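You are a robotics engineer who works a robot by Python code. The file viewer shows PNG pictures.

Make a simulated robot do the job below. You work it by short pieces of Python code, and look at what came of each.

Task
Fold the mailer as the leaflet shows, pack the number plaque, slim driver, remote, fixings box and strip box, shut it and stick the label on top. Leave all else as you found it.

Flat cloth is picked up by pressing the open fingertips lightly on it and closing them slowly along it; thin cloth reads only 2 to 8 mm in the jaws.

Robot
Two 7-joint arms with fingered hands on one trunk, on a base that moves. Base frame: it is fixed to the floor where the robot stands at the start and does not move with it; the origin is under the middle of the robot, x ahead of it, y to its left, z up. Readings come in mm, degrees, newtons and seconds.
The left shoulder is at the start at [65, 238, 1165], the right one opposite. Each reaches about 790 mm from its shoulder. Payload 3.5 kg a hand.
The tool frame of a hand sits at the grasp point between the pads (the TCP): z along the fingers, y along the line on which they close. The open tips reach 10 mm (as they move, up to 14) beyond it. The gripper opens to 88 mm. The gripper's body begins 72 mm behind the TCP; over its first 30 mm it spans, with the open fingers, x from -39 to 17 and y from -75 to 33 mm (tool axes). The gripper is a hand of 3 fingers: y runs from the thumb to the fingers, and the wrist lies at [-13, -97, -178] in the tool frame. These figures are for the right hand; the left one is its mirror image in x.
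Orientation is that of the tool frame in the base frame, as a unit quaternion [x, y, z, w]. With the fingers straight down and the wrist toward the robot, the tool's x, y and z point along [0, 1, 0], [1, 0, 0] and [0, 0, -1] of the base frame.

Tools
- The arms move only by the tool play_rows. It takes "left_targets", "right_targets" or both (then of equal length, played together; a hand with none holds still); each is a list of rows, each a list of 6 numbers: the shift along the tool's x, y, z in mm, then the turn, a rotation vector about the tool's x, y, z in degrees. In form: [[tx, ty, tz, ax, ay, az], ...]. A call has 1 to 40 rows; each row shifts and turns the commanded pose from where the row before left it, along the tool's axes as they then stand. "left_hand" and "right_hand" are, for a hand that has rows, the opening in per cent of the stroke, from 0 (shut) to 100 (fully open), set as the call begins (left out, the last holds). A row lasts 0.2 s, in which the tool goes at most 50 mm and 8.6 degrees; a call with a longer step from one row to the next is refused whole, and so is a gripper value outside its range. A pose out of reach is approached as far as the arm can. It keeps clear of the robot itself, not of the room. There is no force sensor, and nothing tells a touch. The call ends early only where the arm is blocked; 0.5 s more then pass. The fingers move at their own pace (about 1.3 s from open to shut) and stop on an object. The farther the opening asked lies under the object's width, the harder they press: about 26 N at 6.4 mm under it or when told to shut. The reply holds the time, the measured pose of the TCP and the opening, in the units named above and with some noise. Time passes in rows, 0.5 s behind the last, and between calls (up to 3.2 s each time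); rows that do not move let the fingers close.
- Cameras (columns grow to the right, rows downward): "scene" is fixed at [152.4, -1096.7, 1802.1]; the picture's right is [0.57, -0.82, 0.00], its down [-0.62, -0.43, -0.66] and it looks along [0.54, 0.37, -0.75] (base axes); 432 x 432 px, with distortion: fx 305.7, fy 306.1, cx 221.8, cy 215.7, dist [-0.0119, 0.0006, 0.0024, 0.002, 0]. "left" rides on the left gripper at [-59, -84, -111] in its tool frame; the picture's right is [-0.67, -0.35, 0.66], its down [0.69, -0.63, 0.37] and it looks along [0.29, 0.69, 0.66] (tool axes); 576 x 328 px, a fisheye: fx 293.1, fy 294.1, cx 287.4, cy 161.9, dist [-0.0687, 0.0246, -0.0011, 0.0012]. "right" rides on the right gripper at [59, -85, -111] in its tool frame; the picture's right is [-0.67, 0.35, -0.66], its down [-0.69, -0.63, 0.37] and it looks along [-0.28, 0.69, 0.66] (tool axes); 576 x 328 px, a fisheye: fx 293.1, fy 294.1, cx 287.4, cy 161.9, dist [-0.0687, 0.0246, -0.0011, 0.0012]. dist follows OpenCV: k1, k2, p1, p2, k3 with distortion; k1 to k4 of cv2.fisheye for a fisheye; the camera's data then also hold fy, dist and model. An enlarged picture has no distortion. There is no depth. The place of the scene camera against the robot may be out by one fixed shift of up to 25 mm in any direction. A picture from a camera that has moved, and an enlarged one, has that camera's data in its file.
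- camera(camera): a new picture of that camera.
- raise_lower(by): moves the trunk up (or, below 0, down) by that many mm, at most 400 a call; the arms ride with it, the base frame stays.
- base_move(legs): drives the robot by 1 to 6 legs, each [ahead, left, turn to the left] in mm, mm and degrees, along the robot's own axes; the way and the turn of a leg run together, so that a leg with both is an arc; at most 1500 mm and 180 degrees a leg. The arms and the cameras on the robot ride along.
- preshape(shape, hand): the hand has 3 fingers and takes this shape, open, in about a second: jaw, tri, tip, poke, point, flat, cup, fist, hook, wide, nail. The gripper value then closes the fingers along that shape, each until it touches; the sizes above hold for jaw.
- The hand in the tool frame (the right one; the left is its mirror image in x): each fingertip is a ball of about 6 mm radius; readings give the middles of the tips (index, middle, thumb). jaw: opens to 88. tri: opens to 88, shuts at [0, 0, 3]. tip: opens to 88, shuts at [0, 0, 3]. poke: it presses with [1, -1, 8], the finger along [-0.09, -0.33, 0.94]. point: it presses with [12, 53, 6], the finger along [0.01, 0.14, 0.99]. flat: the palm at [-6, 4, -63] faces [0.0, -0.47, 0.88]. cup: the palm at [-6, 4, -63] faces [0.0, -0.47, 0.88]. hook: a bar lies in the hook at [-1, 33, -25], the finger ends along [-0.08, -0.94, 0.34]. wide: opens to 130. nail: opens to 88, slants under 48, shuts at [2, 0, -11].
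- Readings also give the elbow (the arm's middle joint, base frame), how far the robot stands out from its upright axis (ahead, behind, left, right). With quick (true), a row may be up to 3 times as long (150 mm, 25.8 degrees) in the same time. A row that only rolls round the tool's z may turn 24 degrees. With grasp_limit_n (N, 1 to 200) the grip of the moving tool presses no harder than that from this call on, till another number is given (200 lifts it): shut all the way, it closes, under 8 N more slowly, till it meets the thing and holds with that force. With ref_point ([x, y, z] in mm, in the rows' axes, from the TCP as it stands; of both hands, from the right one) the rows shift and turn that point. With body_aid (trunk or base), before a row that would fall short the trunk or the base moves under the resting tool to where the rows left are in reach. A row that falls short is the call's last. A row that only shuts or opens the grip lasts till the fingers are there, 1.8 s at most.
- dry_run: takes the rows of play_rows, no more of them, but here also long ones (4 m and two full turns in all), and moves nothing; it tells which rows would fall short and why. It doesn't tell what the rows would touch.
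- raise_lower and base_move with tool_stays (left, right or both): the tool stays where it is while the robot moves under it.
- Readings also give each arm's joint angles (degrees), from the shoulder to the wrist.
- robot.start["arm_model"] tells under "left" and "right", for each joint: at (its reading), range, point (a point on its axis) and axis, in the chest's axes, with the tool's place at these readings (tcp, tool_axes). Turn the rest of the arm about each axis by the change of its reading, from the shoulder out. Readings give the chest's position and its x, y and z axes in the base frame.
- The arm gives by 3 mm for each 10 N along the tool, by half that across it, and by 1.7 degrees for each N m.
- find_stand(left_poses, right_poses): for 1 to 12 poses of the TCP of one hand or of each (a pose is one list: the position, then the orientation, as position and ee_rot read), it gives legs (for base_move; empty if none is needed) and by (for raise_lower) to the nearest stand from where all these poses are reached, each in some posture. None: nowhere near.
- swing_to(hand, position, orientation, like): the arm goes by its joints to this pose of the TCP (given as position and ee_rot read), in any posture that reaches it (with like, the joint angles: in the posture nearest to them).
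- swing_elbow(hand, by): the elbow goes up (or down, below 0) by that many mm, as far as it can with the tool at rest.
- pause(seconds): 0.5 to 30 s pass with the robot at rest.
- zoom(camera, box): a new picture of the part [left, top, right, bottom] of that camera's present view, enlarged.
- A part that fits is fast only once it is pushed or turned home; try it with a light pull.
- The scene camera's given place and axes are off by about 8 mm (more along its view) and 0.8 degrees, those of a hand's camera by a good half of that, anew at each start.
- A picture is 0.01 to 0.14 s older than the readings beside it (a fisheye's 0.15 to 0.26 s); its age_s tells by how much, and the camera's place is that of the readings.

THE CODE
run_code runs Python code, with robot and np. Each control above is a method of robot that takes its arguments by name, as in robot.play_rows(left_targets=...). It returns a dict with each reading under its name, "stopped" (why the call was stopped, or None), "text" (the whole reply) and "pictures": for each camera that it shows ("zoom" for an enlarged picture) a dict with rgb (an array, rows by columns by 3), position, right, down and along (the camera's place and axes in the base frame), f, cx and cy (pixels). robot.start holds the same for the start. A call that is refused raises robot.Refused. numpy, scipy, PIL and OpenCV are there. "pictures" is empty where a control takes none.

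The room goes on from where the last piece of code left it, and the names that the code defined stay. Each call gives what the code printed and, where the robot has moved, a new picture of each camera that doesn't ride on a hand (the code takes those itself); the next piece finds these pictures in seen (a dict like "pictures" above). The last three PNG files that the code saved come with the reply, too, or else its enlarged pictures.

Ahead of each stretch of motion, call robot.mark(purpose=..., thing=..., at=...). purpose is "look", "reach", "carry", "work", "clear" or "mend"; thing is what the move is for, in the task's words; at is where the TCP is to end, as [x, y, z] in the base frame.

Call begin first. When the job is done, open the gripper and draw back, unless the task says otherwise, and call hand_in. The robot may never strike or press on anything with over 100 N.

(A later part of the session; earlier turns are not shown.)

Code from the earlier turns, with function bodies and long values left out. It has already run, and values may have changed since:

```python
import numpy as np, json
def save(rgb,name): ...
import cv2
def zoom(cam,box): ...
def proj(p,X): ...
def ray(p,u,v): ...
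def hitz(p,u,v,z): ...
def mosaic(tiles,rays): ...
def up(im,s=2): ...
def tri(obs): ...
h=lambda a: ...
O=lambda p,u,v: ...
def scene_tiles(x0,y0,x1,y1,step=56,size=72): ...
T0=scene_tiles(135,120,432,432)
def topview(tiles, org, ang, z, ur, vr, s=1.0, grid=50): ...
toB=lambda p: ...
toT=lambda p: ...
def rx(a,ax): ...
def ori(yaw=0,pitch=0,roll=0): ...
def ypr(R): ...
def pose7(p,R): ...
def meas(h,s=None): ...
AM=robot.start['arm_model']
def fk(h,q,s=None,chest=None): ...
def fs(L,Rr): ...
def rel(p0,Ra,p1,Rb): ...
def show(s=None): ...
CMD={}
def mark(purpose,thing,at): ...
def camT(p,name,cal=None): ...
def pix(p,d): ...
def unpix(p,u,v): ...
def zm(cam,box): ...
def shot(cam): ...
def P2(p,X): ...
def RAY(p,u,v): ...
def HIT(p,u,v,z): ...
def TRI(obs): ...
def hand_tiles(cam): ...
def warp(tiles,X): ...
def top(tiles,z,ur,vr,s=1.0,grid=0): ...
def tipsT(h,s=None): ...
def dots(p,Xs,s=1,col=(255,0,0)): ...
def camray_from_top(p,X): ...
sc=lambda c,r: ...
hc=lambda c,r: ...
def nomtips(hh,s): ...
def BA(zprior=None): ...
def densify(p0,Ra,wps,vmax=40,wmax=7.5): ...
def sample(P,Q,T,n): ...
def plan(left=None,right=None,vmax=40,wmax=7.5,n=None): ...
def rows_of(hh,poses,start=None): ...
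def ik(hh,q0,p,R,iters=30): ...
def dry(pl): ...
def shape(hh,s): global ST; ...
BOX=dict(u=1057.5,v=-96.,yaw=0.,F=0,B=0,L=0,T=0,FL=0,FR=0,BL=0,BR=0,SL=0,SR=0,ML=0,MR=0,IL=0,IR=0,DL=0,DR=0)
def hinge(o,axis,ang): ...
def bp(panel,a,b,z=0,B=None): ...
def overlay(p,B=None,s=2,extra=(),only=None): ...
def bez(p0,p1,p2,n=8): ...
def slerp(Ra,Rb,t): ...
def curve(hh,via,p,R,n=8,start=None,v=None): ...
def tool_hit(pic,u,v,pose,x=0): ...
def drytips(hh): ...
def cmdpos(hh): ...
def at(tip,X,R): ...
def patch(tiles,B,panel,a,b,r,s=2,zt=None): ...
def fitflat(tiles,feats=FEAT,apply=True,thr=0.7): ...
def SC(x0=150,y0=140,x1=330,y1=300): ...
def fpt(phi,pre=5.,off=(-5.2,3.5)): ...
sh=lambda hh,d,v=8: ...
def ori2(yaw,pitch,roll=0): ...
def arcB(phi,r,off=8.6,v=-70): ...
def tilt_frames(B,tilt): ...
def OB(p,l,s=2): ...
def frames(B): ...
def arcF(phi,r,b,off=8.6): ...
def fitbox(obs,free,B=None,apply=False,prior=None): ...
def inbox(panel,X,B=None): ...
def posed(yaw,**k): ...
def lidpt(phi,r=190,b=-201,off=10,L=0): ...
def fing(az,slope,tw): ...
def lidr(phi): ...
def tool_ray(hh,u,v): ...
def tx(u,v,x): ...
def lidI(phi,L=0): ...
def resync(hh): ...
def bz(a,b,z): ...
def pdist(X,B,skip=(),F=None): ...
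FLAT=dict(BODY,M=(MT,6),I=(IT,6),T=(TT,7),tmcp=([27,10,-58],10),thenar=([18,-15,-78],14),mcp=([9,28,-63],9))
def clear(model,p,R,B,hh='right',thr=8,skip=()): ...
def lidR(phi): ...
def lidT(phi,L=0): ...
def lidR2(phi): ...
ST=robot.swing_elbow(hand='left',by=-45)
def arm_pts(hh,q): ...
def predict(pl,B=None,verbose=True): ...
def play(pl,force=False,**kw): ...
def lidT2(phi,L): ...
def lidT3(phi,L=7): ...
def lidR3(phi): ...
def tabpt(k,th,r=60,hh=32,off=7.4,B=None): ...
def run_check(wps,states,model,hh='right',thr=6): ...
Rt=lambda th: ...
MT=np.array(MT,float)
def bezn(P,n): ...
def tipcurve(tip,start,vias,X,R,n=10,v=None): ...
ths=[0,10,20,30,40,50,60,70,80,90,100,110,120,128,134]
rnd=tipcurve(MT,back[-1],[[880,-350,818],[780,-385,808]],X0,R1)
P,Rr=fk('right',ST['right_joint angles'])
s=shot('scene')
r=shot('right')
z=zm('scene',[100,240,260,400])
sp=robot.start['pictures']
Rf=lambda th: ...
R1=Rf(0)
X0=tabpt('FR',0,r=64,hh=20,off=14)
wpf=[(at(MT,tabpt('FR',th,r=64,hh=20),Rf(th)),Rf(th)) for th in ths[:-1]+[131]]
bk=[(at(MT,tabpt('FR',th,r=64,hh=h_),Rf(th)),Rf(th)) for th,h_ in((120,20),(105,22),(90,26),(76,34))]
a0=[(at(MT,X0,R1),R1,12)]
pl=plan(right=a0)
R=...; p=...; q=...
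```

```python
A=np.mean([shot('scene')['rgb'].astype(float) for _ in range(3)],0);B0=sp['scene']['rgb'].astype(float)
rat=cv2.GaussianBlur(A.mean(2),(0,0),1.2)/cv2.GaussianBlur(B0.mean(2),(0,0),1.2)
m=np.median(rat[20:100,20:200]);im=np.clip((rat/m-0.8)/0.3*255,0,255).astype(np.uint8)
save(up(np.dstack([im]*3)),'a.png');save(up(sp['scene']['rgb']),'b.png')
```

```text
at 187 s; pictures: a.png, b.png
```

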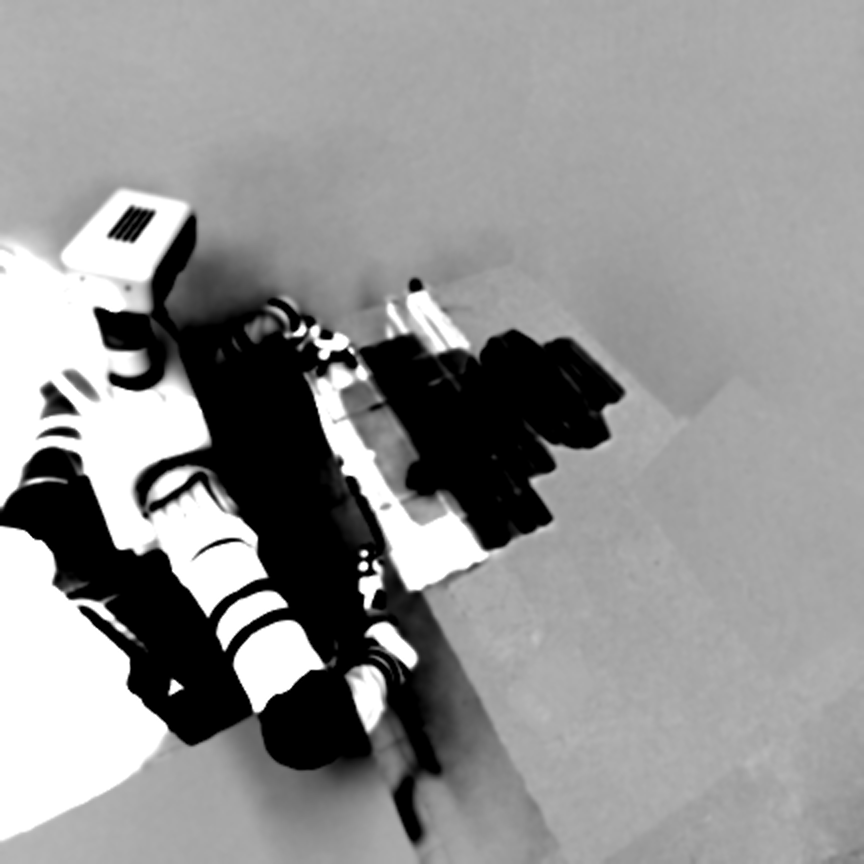

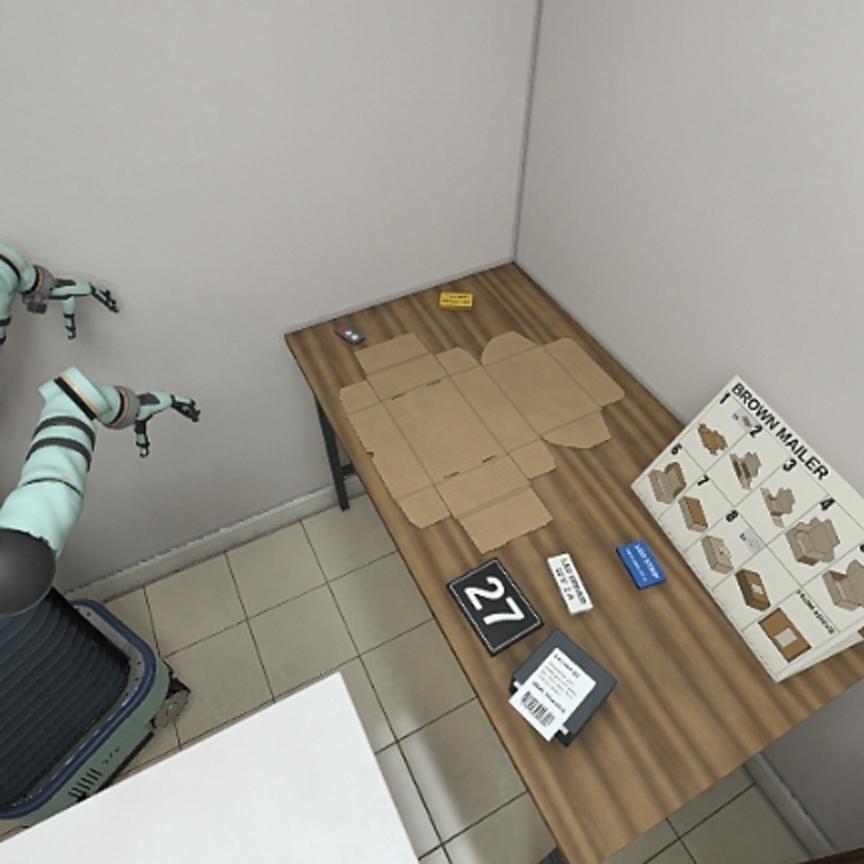

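```python
_predict=predict
def predict(pl,B=None,verbose=True):
    okk=_predict(pl,B,verbose)
    if 'right' in pl:
        q=ST['right_joint angles'];g=[]
        for p,R in pl['right']:
            q,e=ik('right',q,p,R);P=fk('right',q)[0]
            X=np.array([P[3]+(P[5]-P[3])*t for t in np.linspace(0,1,8)]+[P[6],p+R@np.array([62,-92,-118])])
            g.append(np.linalg.norm(np.maximum(X-[662,-520,930],0),axis=1).min()-55)
        if min(g)<60: print('white table gap',np.round(g))
        if min(g[1:] or g)<15: okk=False
    return okk
mark('mend','front right corner tab of the mailer',a0[-1][0])
play(plan(right=a0),quiet=True,force=True)
mark('work','front right corner tab of the mailer',wpf[-1][0])
play(plan(right=[w+(14,) for w in wpf]+[wpf[-1]+(14,2)]+[w+(18,) for w in bk]))
s=shot('scene');r=shot('right');z=zm('scene',[130,130,300,300])
B=dict(BOX,FR=90)
save(overlay(r,B),'a.png');save(overlay(z,B),'c.png')
```

```text
right pred q [ 37.6  89.7 -77.7 113.3 -31.2  58.6 114.8] elbow [ 643.5 -639.4 1100.2] vrange -645.0 -639.0 zmin 1100.0 err 0.0 forearm gap 159 IR
white table gap [ 1. 16. 27.]
DRY n=3: every row is in reach
right pred q [ 48.3  81.4 -76.5 107.6 -34.   58.3 128.4] elbow [ 687.6 -622.2 1080.1] vrange -637.0 -608.0 zmin 1054.0 err 0.001 forearm gap 92 table
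white table gap [35. 43. 48. 54. 59. 63. 64. 66. 65. 64. 61. 60. 60. 63. 66. 68. 71.]
DRY n=17: every row is in reach
left [920.  174.1 791.9] [-6.   1.1  0.2] w 74.8 nail  err(meas-cmd) [-0.9  0.5  8.9] [ 0.1 -0.6  0.1] 
    elbow [573.3 250.5 835. ] q [6.6, 23.4, 3.7, 128.4, 54.0, -102.3, 39.6]
right [ 803.2 -306.   834.6] [46.3 -8.4 68.3] w 0.2 flat  err(meas-cmd) [-1.6 -0.4  0.2] [ 0.1 -0.2 -0.2] 
    elbow [ 684.7 -626.6 1085.6] q [48.1, 82.4, -76.3, 109.4, -33.6, 57.1, 128.7]
t 192.3 base [ 496.2 -105.9] 0.1 chest [ 517.4 -109.7 1119.9] [-198.0, 257.0] [475.0, 262.0, 424.0, 588.0]
at 193 s; pictures: scene, a.png, c.png
```

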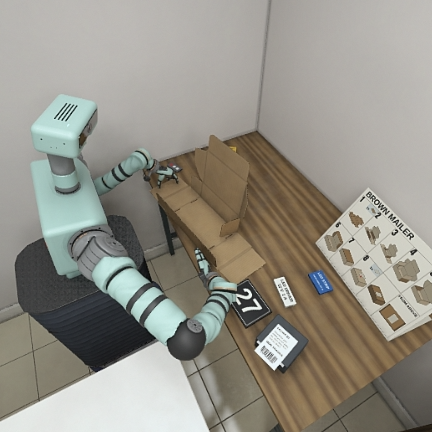

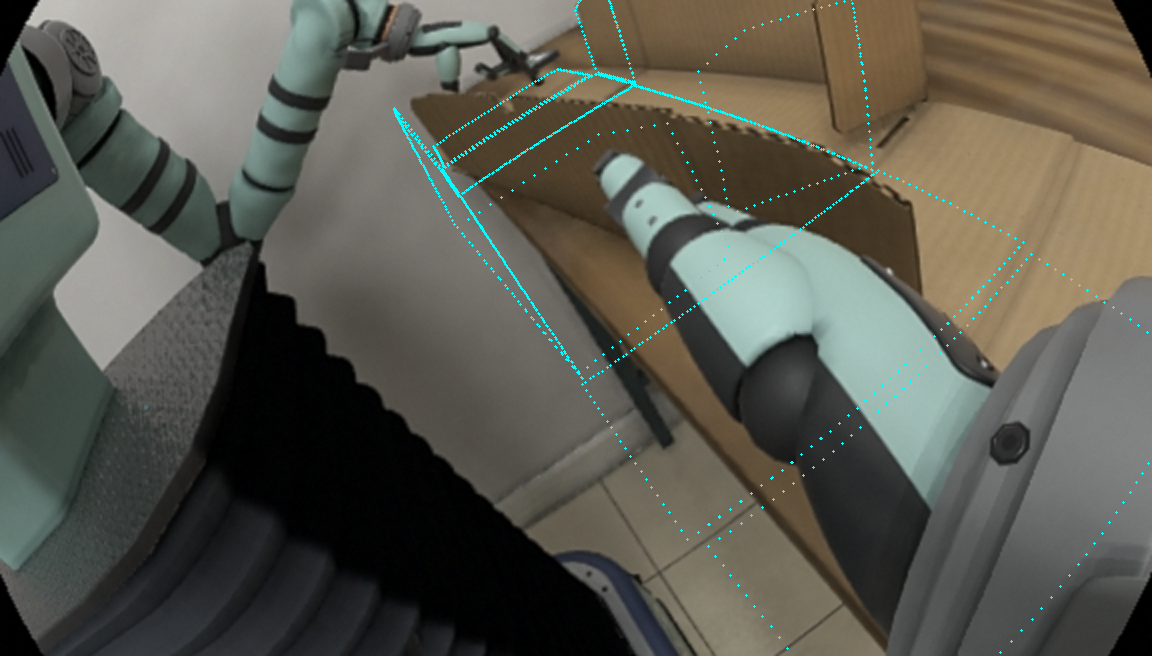

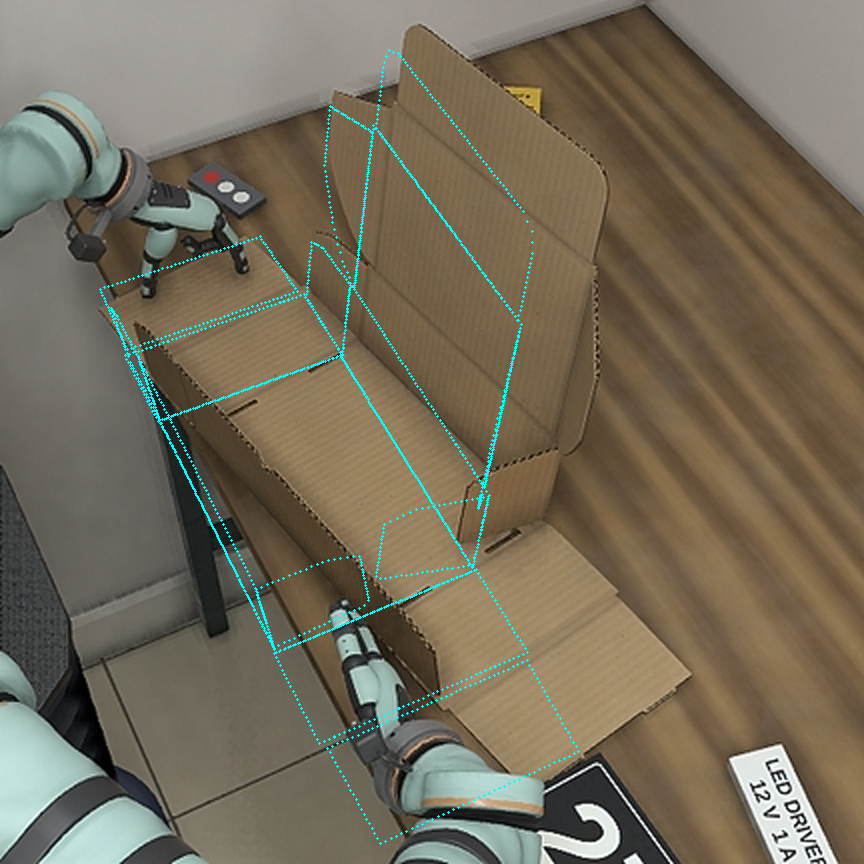

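```python
obs=OB(z,[(690,676,'IR',81,-314.5),(619,595,'SR',88,-221.5),(548,521,'SR',88,-133.5),(437,654,'FR',-157,-212.5),(265,466,'F',-164,0),(100,308,'IL',-81,314.5)])
Bn=fitbox([obs[i] for i in(0,1,2,5)],['u','v','yaw'],apply=True)
Bn=fitbox(obs[3:5],['F'])
save(overlay(z,dict(Bn,FR=0)),'c.png');save(overlay(r,dict(Bn,FR=0)),'b.png')
t=SC(190,190,330,340);a=top(t,789,(820,1120),(-650,-330),2,50);b=top(T0,789,(820,1120),(-650,-330),2,50);save(np.hstack([a,b]),'a.png')
```

```text
{'u': 960.0, 'v': -107.4, 'yaw': 10.0} res [1.  2.3 1.7 0.4]
{'F': 88.3} res [3.6 3.9]
at 195 s; pictures: c.png, b.png, a.png
```

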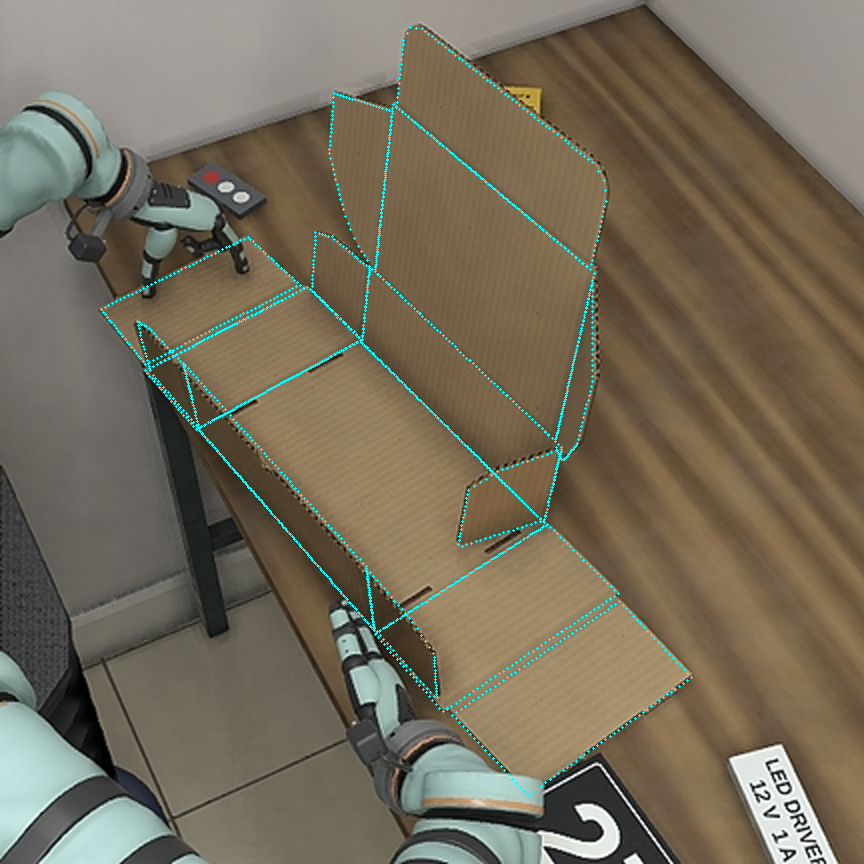

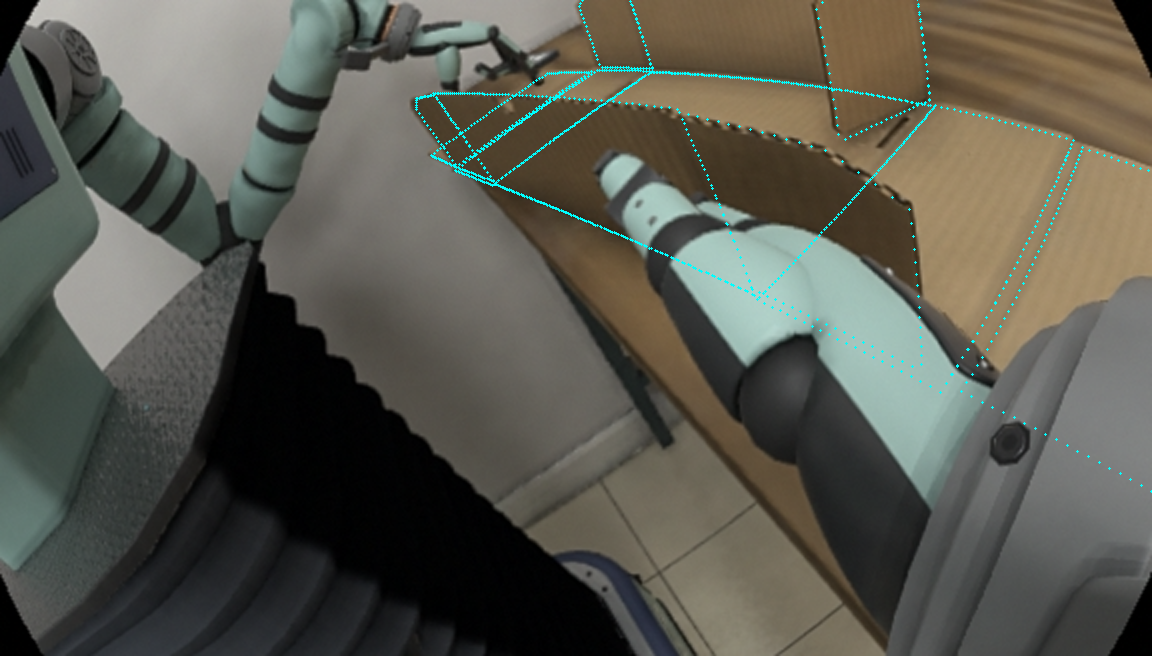

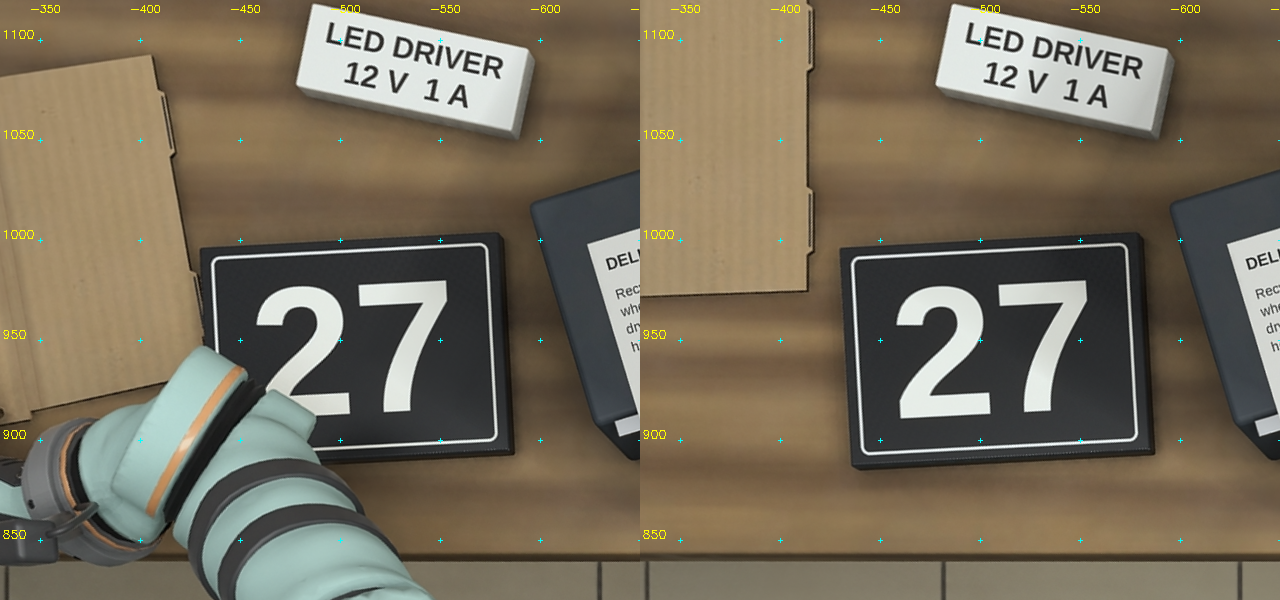

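```python
BOX.update(F=88,FR=0)
PV=np.array([964,159.]);B10=dict(BOX)
def turned(d):
    c=PV+rx(d,'z')[:2,:2]@(np.array([B10['u'],B10['v']])-PV);return dict(B10,u=c[0],v=c[1],yaw=B10['yaw']+d)
def wpt(B,off=7.4,hh=16,b=-112): return bp('F',-86.5-hh,b,off,B)
Rp=lambda d:fing(112+d,24,78)
p,R=CMD['right'];t0=p+R@MT;print(t0)
X1=wpt(B10,16)
ov=tipcurve(MT,CMD['right'],[t0+[-12,-5,125],X1+[14,-5,140]],X1,Rp(0),n=12)
ds=np.linspace(0,-11.2,7)
pull=[(at(MT,wpt(turned(d)),Rp(d)),Rp(d),14) for d in ds]
run_check(ov,[{}]*12,FLAT,thr=9)
print('--');run_check(pull,[turned(d) for d in ds],FLAT)
print([np.round(w[0]+w[1]@MT) for w in ov])
pl=plan(right=[w+(28,) for w in ov]+pull);predict(pl);dry(pl)
```

```text
[ 878.5 -254.4  818.6]
{} I-F 8+
{} M-F 9+, I-F 5+, T-FR -1+, tmcp-FR -1+, thenar-FR 9+
--
{'u': np.float64(959.9538340196929), 'v': np.float64(-107.4457059287688), 'yaw': np.float64(10.00613656382148), 'F': 88, 'B': 81, 'L': 0, 'T': 0, 'FL': 0, 'FR': 0, 'BL': 0, 'BR': 100, 'SL': 0, 'SR': 0, 'ML': 0, 'MR': 0, 'IL': 0, 'IR': 0, 'DL': 0, 'DR': 38, 'tilt': 0, 'rl': 0, 'dz': 0} M-F 0+, I-F -4+, T-FR -7-, tmcp-FR -10+, thenar-FR 3+
{'u': np.float64(951.2768543560353), 'v': np.float64(-107.17251404294655), 'yaw': np.float64(8.139469897154813), 'F': 88, 'B': 81, 'L': 0, 'T': 0, 'FL': 0, 'FR': 0, 'BL': 0, 'BR': 100, 'SL': 0, 'SR': 0, 'ML': 0, 'MR': 0, 'IL': 0, 'IR': 0, 'DL': 0, 'DR': 38, 'tilt': 0, 'rl': 0, 'dz': 0} M-F 0+, I-F -4+, T-FR -7-, tmcp-FR -10+, thenar-FR 3+
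{'u': np.float64(942.6133781306626), 'v': np.float64(-106.61682565688142), 'yaw': np.float64(6.272803230488147), 'F': 88, 'B': 81, 'L': 0, 'T': 0, 'FL': 0, 'FR': 0, 'BL': 0, 'BR': 100, 'SL': 0, 'SR': 0, 'ML': 0, 'MR': 0, 'IL': 0, 'IR': 0, 'DL': 0, 'DR': 38, 'tilt': 0, 'rl': 0, 'dz': 0} M-F 0+, I-F -4+, T-FR -7-, tmcp-FR -10+, thenar-FR 3+
{'u': np.float64(933.9726001386211), 'v': np.float64(-105.77923053854693), 'yaw': np.float64(4.40613656382148), 'F': 88, 'B': 81, 'L': 0, 'T': 0, 'FL': 0, 'FR': 0, 'BL': 0, 'BR': 100, 'SL': 0, 'SR': 0, 'ML': 0, 'MR': 0, 'IL': 0, 'IR': 0, 'DL': 0, 'DR': 38, 'tilt': 0, 'rl': 0, 'dz': 0} M-F 0+, I-F -4+, T-FR -7-, tmcp-FR -10+, thenar-FR 3+
{'u': np.float64(925.3636910846732), 'v': np.float64(-104.6606176515931), 'yaw': np.float64(2.539469897154814), 'F': 88, 'B': 81, 'L': 0, 'T': 0, 'FL': 0, 'FR': 0, 'BL': 0, 'BR': 100, 'SL': 0, 'SR': 0, 'ML': 0, 'MR': 0, 'IL': 0, 'IR': 0, 'DL': 0, 'DR': 38, 'tilt': 0, 'rl': 0, 'dz': 0} M-F 0+, I-F -4+, T-FR -7-, tmcp-FR -10+, thenar-FR 3+
{'u': np.float64(916.7957878501659), 'v': np.float64(-103.262174211863), 'yaw': np.float64(0.6728032304881477), 'F': 88, 'B': 81, 'L': 0, 'T': 0, 'FL': 0, 'FR': 0, 'BL': 0, 'BR': 100, 'SL': 0, 'SR': 0, 'ML': 0, 'MR': 0, 'IL': 0, 'IR': 0, 'DL': 0, 'DR': 38, 'tilt': 0, 'rl': 0, 'dz': 0} M-F 0+, I-F -4+, T-FR -7-, tmcp-FR -10+, thenar-FR 3+
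{'u': np.float64(908.2779837957974), 'v': np.float64(-101.58538442736716), 'yaw': np.float64(-1.1938634361785194), 'F': 88, 'B': 81, 'L': 0, 'T': 0, 'FL': 0, 'FR': 0, 'BL': 0, 'BR': 100, 'SL': 0, 'SR': 0, 'ML': 0, 'MR': 0, 'IL': 0, 'IR': 0, 'DL': 0, 'DR': 38, 'tilt': 0, 'rl': 0, 'dz': 0} M-F 0+, I-F -4+, T-FR -7-, tmcp-FR -10+, thenar-FR 3+
[array([ 877., -255.,  847.]), array([ 878., -255.,  870.]), array([ 880., -253.,  888.]), array([ 884., -251.,  900.]), array([ 889., -249.,  906.]), array([ 895., -246.,  907.]), array([ 900., -243.,  903.]), array([ 905., -240.,  893.]), array([ 909., -237.,  877.]), array([ 911., -234.,  856.]), array([ 912., -232.,  829.]), array([ 909., -230.,  797.])]
right pred q [ 53.1  73.9 -79.1 108.1 -51.8  65.  134.6] elbow [ 718.9 -602.8 1058.9] vrange -625.0 -549.0 zmin 1048.0 err 0.001 forearm gap 97 table
DRY n=16: every row is in reach
at 197 s; pictures: scene
```

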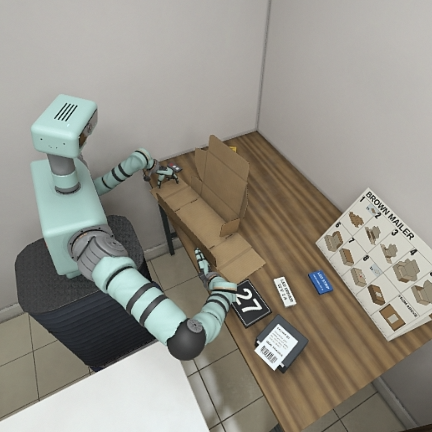

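```python
for az,sl,tw in((112,24,55),(118,24,55),(118,24,65),(112,24,100),(120,30,60),(112,30,50)):
    R=fing(az,sl,tw);p=at(MT,wpt(B10),R);q,e=ik('right',ST['right_joint angles'],p,R)
    print(az,sl,tw,clear(FLAT,p,R,B10,thr=14),q.round(),round(e,3))
```

```text
112 24 55 palm-FR 8+, M-F 0+, I-F -4-, T-FR 7-, tmcp-FR -3-, thenar-FR -4+, mcp-FR 1+ [ 63.  61. -78.  81. -65.  91.  99.] 0.0
118 24 55 M-F 0+, I-F -4-, T-FR 3-, tmcp-FR -11-, thenar-FR 3+, mcp-FR 8+ [ 65.  57. -79.  75. -70.  99.  93.] 0.0
118 24 65 M-F 0+, I-F -7-, T-FR -2-, tmcp-FR -8+, thenar-FR 6+, mcp-FR 11+ [ 66.  57. -82.  74. -68. 101. 100.] 0.0
112 24 100 palm-FR 10+, M-F 0+, I-F 4+, T-FR 7+, tmcp-FR 3+, thenar-FR 11+ [ 66.  61. -86.  79. -54.  98. 134.] 0.0
120 30 60 M-F 0+, I-F -5-, T-FR 1-, tmcp-FR -9+, thenar-FR 9+, mcp-FR 10+ [ 69.  58. -82.  79. -72.  97. 102.] 0.001
112 30 50 palm-FR 6+, M-F 0+, I-F -2-, T-FR 10-, tmcp-FR -0-, thenar-FR -0+, mcp-FR -0+ [ 65.  63. -79.  86. -69.  85. 103.] 0.0
at 197 s; pictures: none, as the robot has not moved
```

```python
Rp=lambda d:fing(112+d,24,106)
X1=wpt(B10,16)
ov=tipcurve(MT,CMD['right'],[t0+[-14,-5,130],X1+[14,-5,145]],X1,Rp(0),n=12)
pull=[(at(MT,wpt(turned(d)),Rp(d)),Rp(d),12) for d in ds]
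run_check(ov,[{}]*12,FLAT,thr=8)
print([clear(FLAT,w[0],w[1],turned(d),thr=10) for w,d in zip(pull[::6],ds[::6])])
pl=plan(right=[w+(24,) for w in ov]);ok=predict(pl) and dry(pl)
if ok and not any(clear(FLAT,w[0],w[1],BOX,thr=3) for w in ov):
    mark('mend','mailer that turned on the table',pull[-1][0])
    play(plan(right=[w+(24,) for w in ov]+pull))
    BOX.update(turned(ds[-1]))
    s=shot('scene');r=shot('right');z=zm('scene',[130,130,300,300])
    save(overlay(r),'a.png');save(overlay(z),'c.png')
```

```text
['M-F 0+, I-F 6+, tmcp-FR 7+', 'M-F 0+, I-F 6+, tmcp-FR 7+']
right pred q [ 66.5  59.2 -85.3  76.1 -54.2 100.  138.6] elbow [ 789.3 -543.8 1047.4] vrange -625.0 -544.0 zmin 1047.0 err 0.0 forearm gap 93 table
DRY n=10: every row is in reach
right pred q [ 54.6  73.9 -82.1 107.5 -42.7  67.  154.1] elbow [ 721.8 -601.8 1061.4] vrange -625.0 -547.0 zmin 1049.0 err 0.001 forearm gap 93 table
DRY n=19: every row is in reach
left [920.1 174.3 791.9] [-6.2  1.2  0.3] w 72.4 nail  err(meas-cmd) [-0.7  0.7  8.9] [ 0.2 -0.7 -0.2] 
    elbow [573.3 250.5 835. ] q [6.6, 23.4, 3.8, 128.5, 54.1, -102.3, 39.5]
right [ 773.9 -267.   847.1] [ 58.2 -28.3  86.6] w 0.2 flat  err(meas-cmd) [0.7 0.  0.8] [ 0.1 -0.1 -0.3] 
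    elbow [ 721.1 -604.2 1061.4] q [54.0, 74.6, -81.2, 109.0, -42.8, 66.1, 154.9]
t 204.4 base [ 496.2 -105.9] 0.1 chest [ 517.7 -109.5 1119.9] [-198.0, 257.0] [475.0, 262.0, 425.0, 570.0]
at 205 s; pictures: scene, a.png, c.png
```

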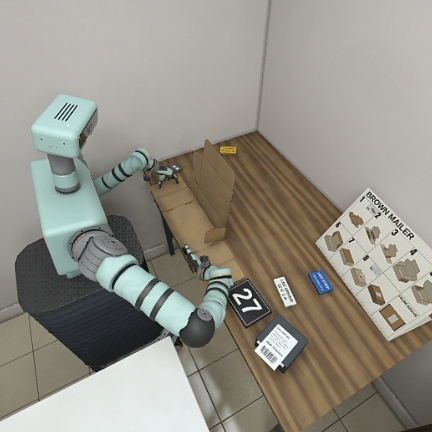

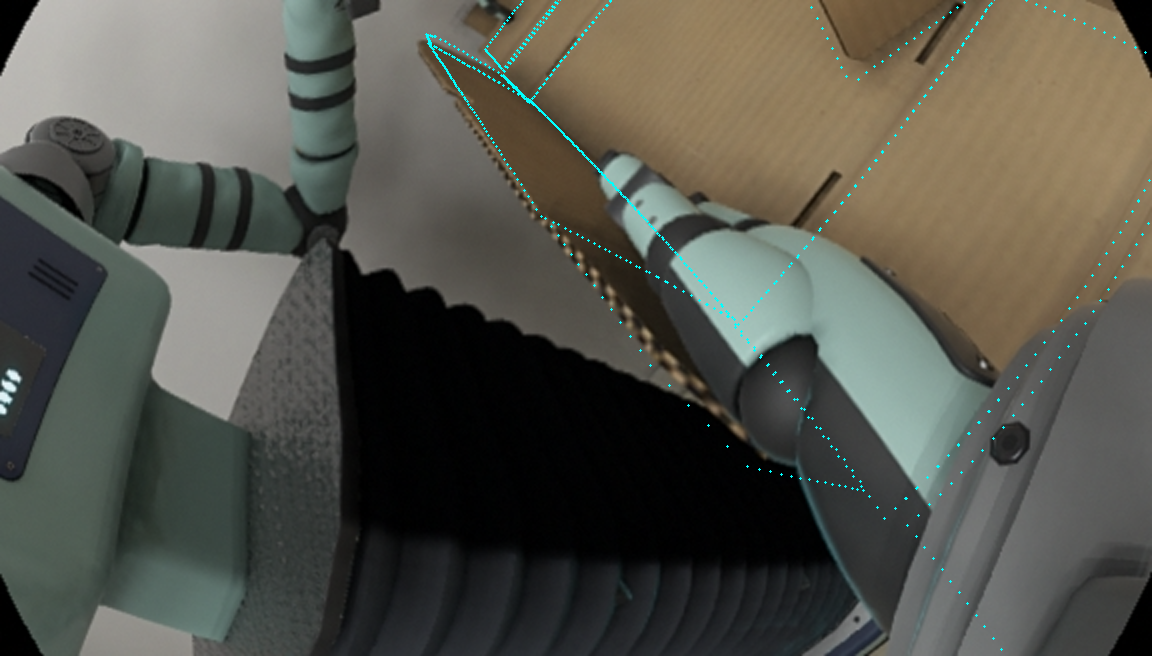

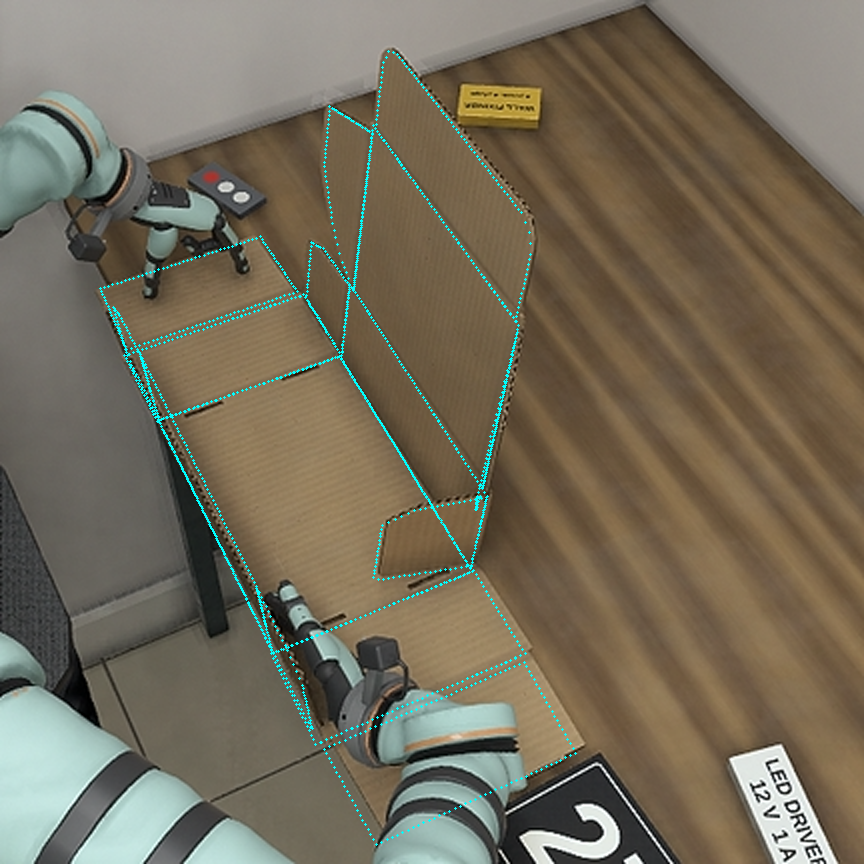

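```python
obs=OB(z,[(584,744,'IR',81,-314.5),(531,650,'SR',88,-221.5),(476,566,'SR',88,-133.5),(100,289,'IL',-81,314.5),(261,236,'IL',81,314.5)])
fitbox(obs,['u','v','yaw'],apply=True);BOX.update(F=84)
save(overlay(r),'a.png')
Rl=ori(-2,-1);H=bp('base',17,5,0);H[2]=783
pL=CMD['left'][0]
lw=[(pL+[0,-8,24],CMD['left'][1],15),(np.r_[H[:2],806]+[0,15,0],Rl,36),(np.r_[H[:2],795],Rl,15),(H,Rl,7)]
p,R=CMD['right'];t0=p+R@MT
R1=Rf(0);X0=tabpt('FR',0,r=64,hh=20,off=15)
ov=tipcurve(MT,CMD['right'],[t0+[34,-10,125],X0+[-16,0,165]],X0,R1,n=12)
run_check(ov,[{}]*12,FLAT,thr=6)
print([np.round(w[0]+w[1]@MT) for w in ov])
pl=plan(left=lw,right=[w+(24,) for w in ov]);predict(pl);dry(pl)
```

```text
{'u': 911.9, 'v': -101.7, 'yaw': -0.6} res [2.5 1.1 2.1 0.8 1.7]
{} M-F 6+
{} M-FR 3-
[array([ 833., -216.,  826.]), array([ 836., -222.,  852.]), array([ 835., -229.,  873.]), array([ 833., -238.,  890.]), array([ 828., -247.,  901.]), array([ 823., -257.,  907.]), array([ 817., -267.,  906.]), array([ 812., -276.,  899.]), array([ 808., -284.,  886.]), array([ 805., -290.,  865.]), array([ 804., -294.,  836.]), array([ 807., -295.,  799.])]
left pred q [  24.3   -2.9  -33.3  111.2   21.9 -116.3   72.3] elbow [649.1  91.3 827.8] vrange 84.0 249.0 zmin 819.0 err 0.0 forearm gap 22 F
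right pred q [ 38.2  89.5 -78.3 112.7 -31.1  58.9 114.5] elbow [ 645.  -638.5 1100. ] vrange -641.0 -608.0 zmin 1075.0 err 0.0 forearm gap 117 table
white table gap [ 86.  96. 104. 111. 113. 106.  91.  76.  62.  50.  39.  28.]
DRY n=12: every row is in reach
at 207 s; pictures: scene, a.png
```

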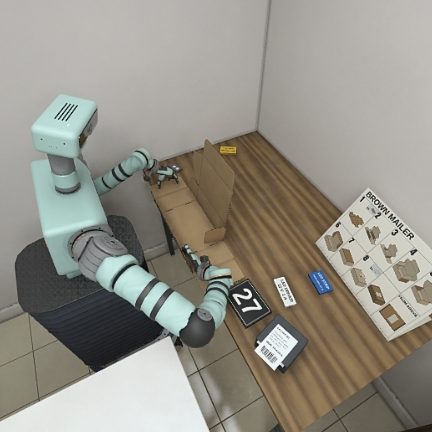

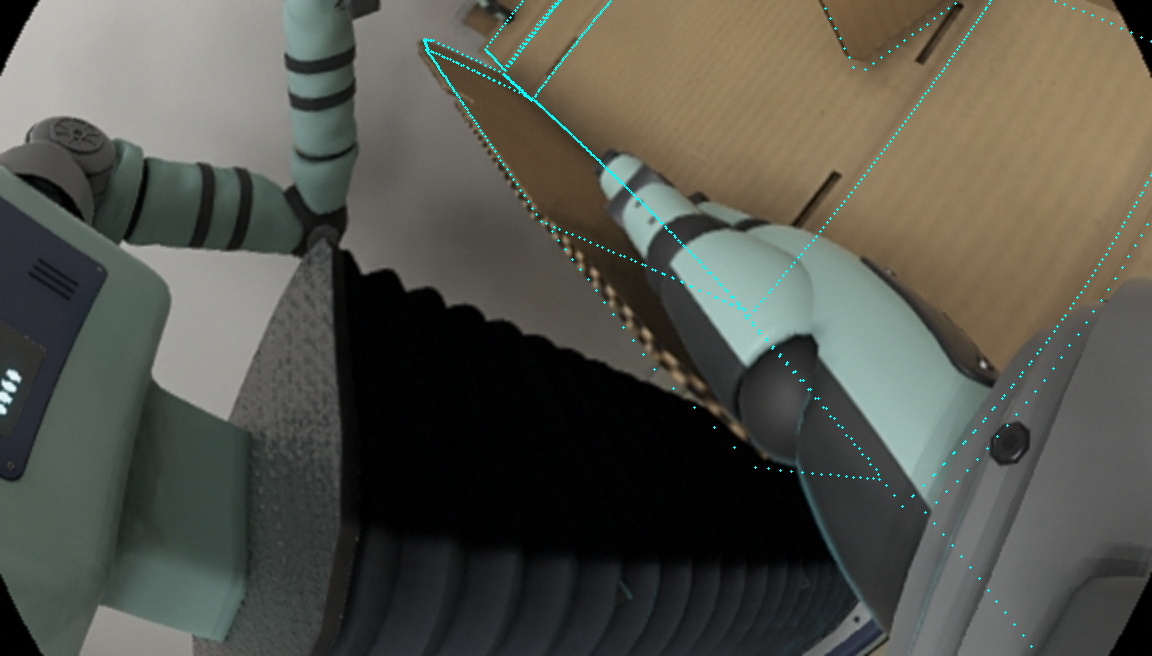

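```python
ov=tipcurve(MT,CMD['right'],[t0+[38,-10,125],X0+[-30,0,165]],X0,R1,n=12)
run_check(ov,[{}]*12,FLAT,thr=6)
mark('reach','front right corner tab of the mailer',ov[-1][0])
play(plan(left=lw,right=[w+(24,) for w in ov]))
s=shot('scene');r=shot('right');l=shot('left');z=zm('scene',[130,130,300,300])
save(overlay(r),'a.png');save(overlay(l),'b.png');save(overlay(z),'c.png')
```

```text
left pred q [  24.3   -2.9  -33.3  111.2   21.9 -116.3   72.3] elbow [649.1  91.3 827.8] vrange 84.0 249.0 zmin 819.0 err 0.0 forearm gap 22 F
right pred q [ 38.3  89.5 -78.5 112.8 -31.   58.9 114.4] elbow [ 645.2 -638.5 1100.2] vrange -641.0 -608.0 zmin 1075.0 err 0.0 forearm gap 117 table
white table gap [ 87.  96. 104. 111. 112. 104.  89.  74.  60.  48.  38.  28.]
DRY n=12: every row is in reach
left [928.7 -96.4 789.3] [-2.  -0.5  0. ] w 75.4 nail  err(meas-cmd) [-0.3  0.4  6.3] [ 0.  -0.5  0. ] 
    elbow [712.2 156.6 853.2] q [35.8, 12.2, -44.8, 114.2, 40.6, -124.2, 96.3]
right [ 733.7 -347.   814.8] [46.2 -8.7 68.4] w 0.2 flat  err(meas-cmd) [ 0.9 -0.6  0.2] [-0.   0.1 -0.3] 
    elbow [ 642.7 -639.  1103.1] q [38.5, 90.4, -78.9, 114.0, -30.4, 58.1, 114.5]
t 211.1 base [ 496.2 -105.9] 0.1 chest [ 519.3 -111.1 1119. ] [-198.0, 257.0] [491.0, 262.0, 332.0, 603.0]
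at 212 s; pictures: scene, a.png, b.png, c.png
```

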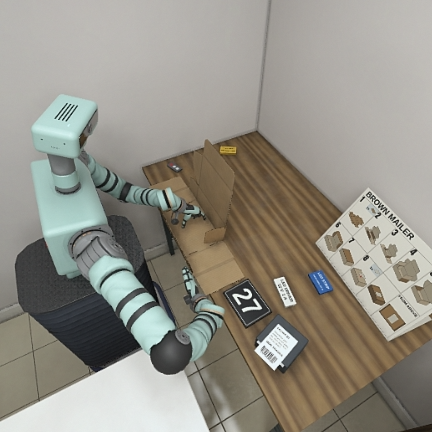

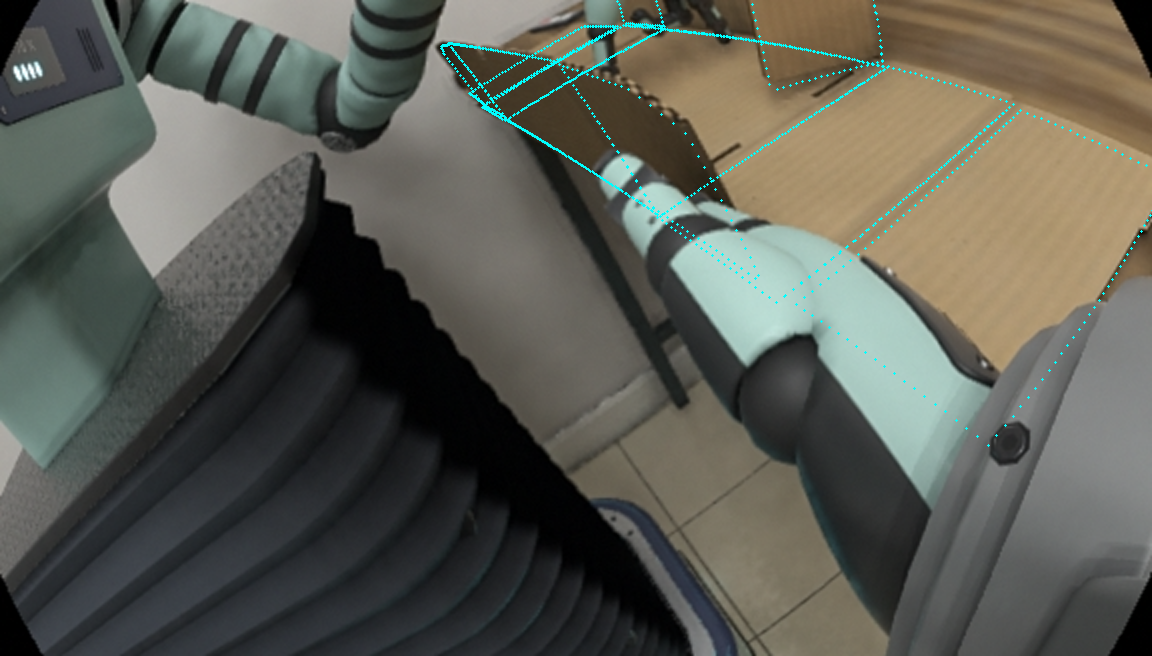

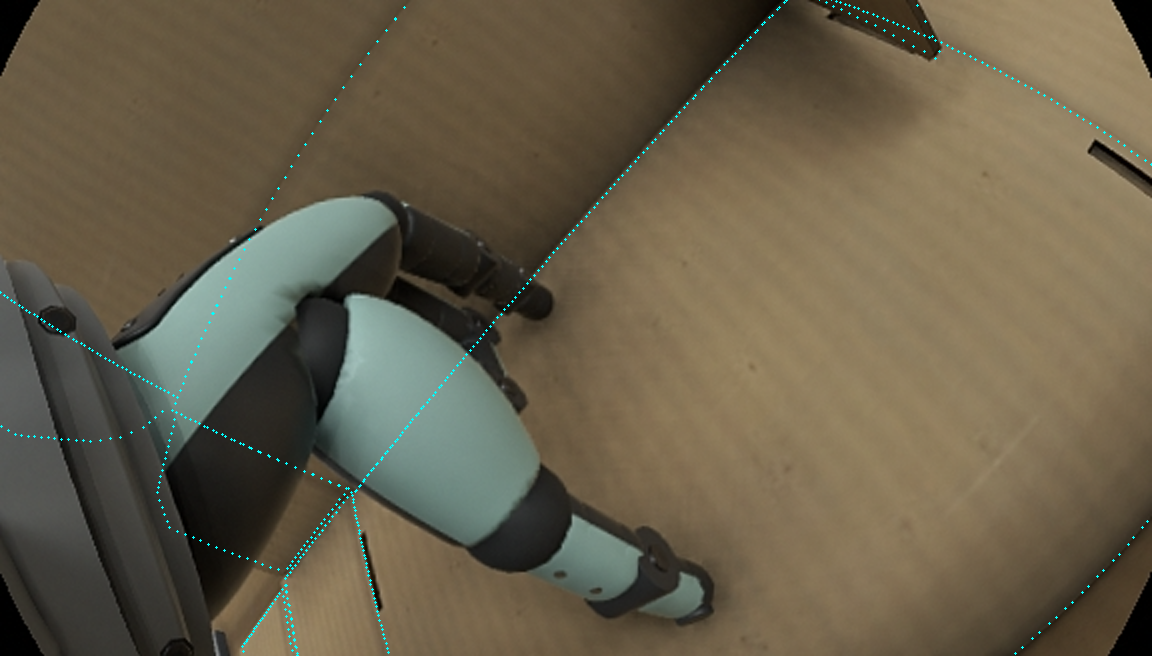

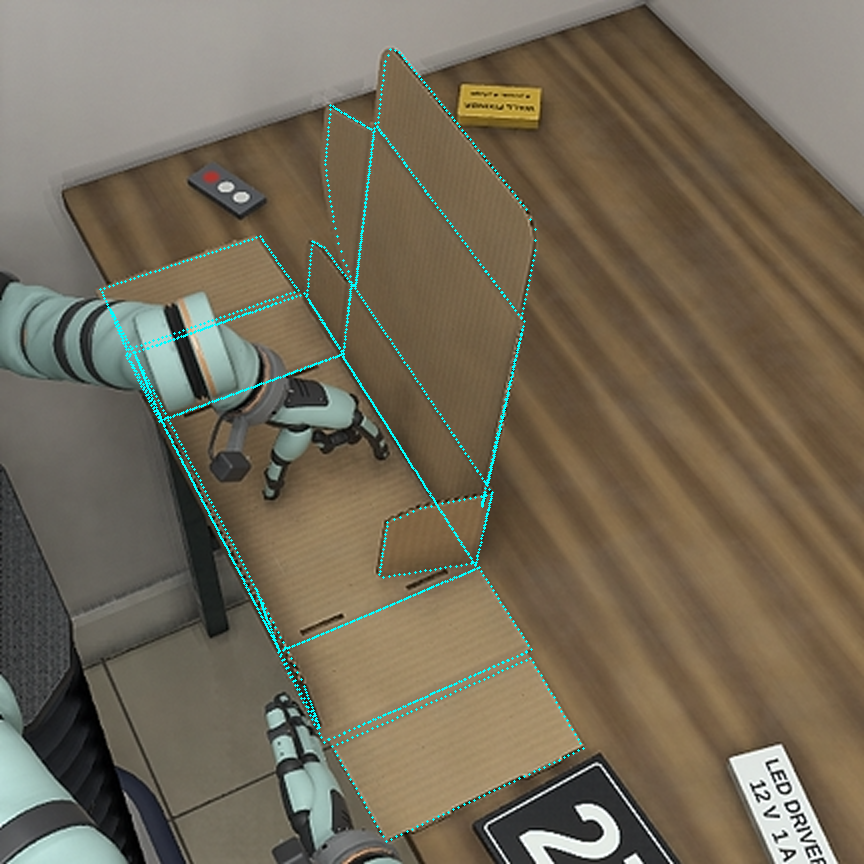

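```python
ths=[0,10,20,30,40,50,60,70,80,90,100,110,120,127]
wpf=[(at(MT,tabpt('FR',th,r=64,hh=20),Rf(th)),Rf(th)) for th in ths]
bk=[(at(MT,tabpt('FR',th,r=64,hh=h_),Rf(th)),Rf(th)) for th,h_ in((115,20),(100,22),(85,26),(70,34))]
mark('work','front right corner tab of the mailer',wpf[-1][0])
play(plan(right=[w+(14,) for w in wpf]+[wpf[-1]+(14,2)]+[w+(18,) for w in bk]))
s=shot('scene');r=shot('right');l=shot('left');z=zm('scene',[130,130,300,300])
B=dict(BOX,FR=90)
save(overlay(r,B),'a.png');save(overlay(l,B),'b.png');save(overlay(z,B),'c.png')
```

```text
right pred q [ 48.9  82.7 -77.4 108.1 -33.2  58.8 127.2] elbow [ 687.1 -625.4 1084.5] vrange -638.0 -610.0 zmin 1057.0 err 0.001 forearm gap 94 table
white table gap [37. 45. 51. 57. 62. 66. 68. 69. 69. 68. 65. 65. 65. 68. 70. 71. 73.]
DRY n=17: every row is in reach
left [929.3 -95.9 792. ] [-1.9 -0.   0.2] w 74.4 nail  err(meas-cmd) [0.3 1.  9. ] [ 0.1 -1.   0.1] 
    elbow [718.4 151.6 851.6] q [35.9, 12.2, -44.8, 114.5, 40.2, -124.3, 96.4]
right [ 804.4 -312.6  836.1] [46.1 -8.4 68.1] w 80.5 flat  err(meas-cmd) [ 0.6 -0.7 -0. ] [ 0.  -0.3 -0.3] 
    elbow [ 687.3 -628.  1085.2] q [48.5, 83.3, -77.1, 108.9, -33.0, 58.1, 127.2]
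t 216.0 base [ 496.2 -105.9] 0.1 chest [ 519.2 -110.7 1119.1] [-198.0, 257.0] [484.0, 262.0, 332.0, 590.0]
at 216 s; pictures: scene, a.png, b.png, c.png
```

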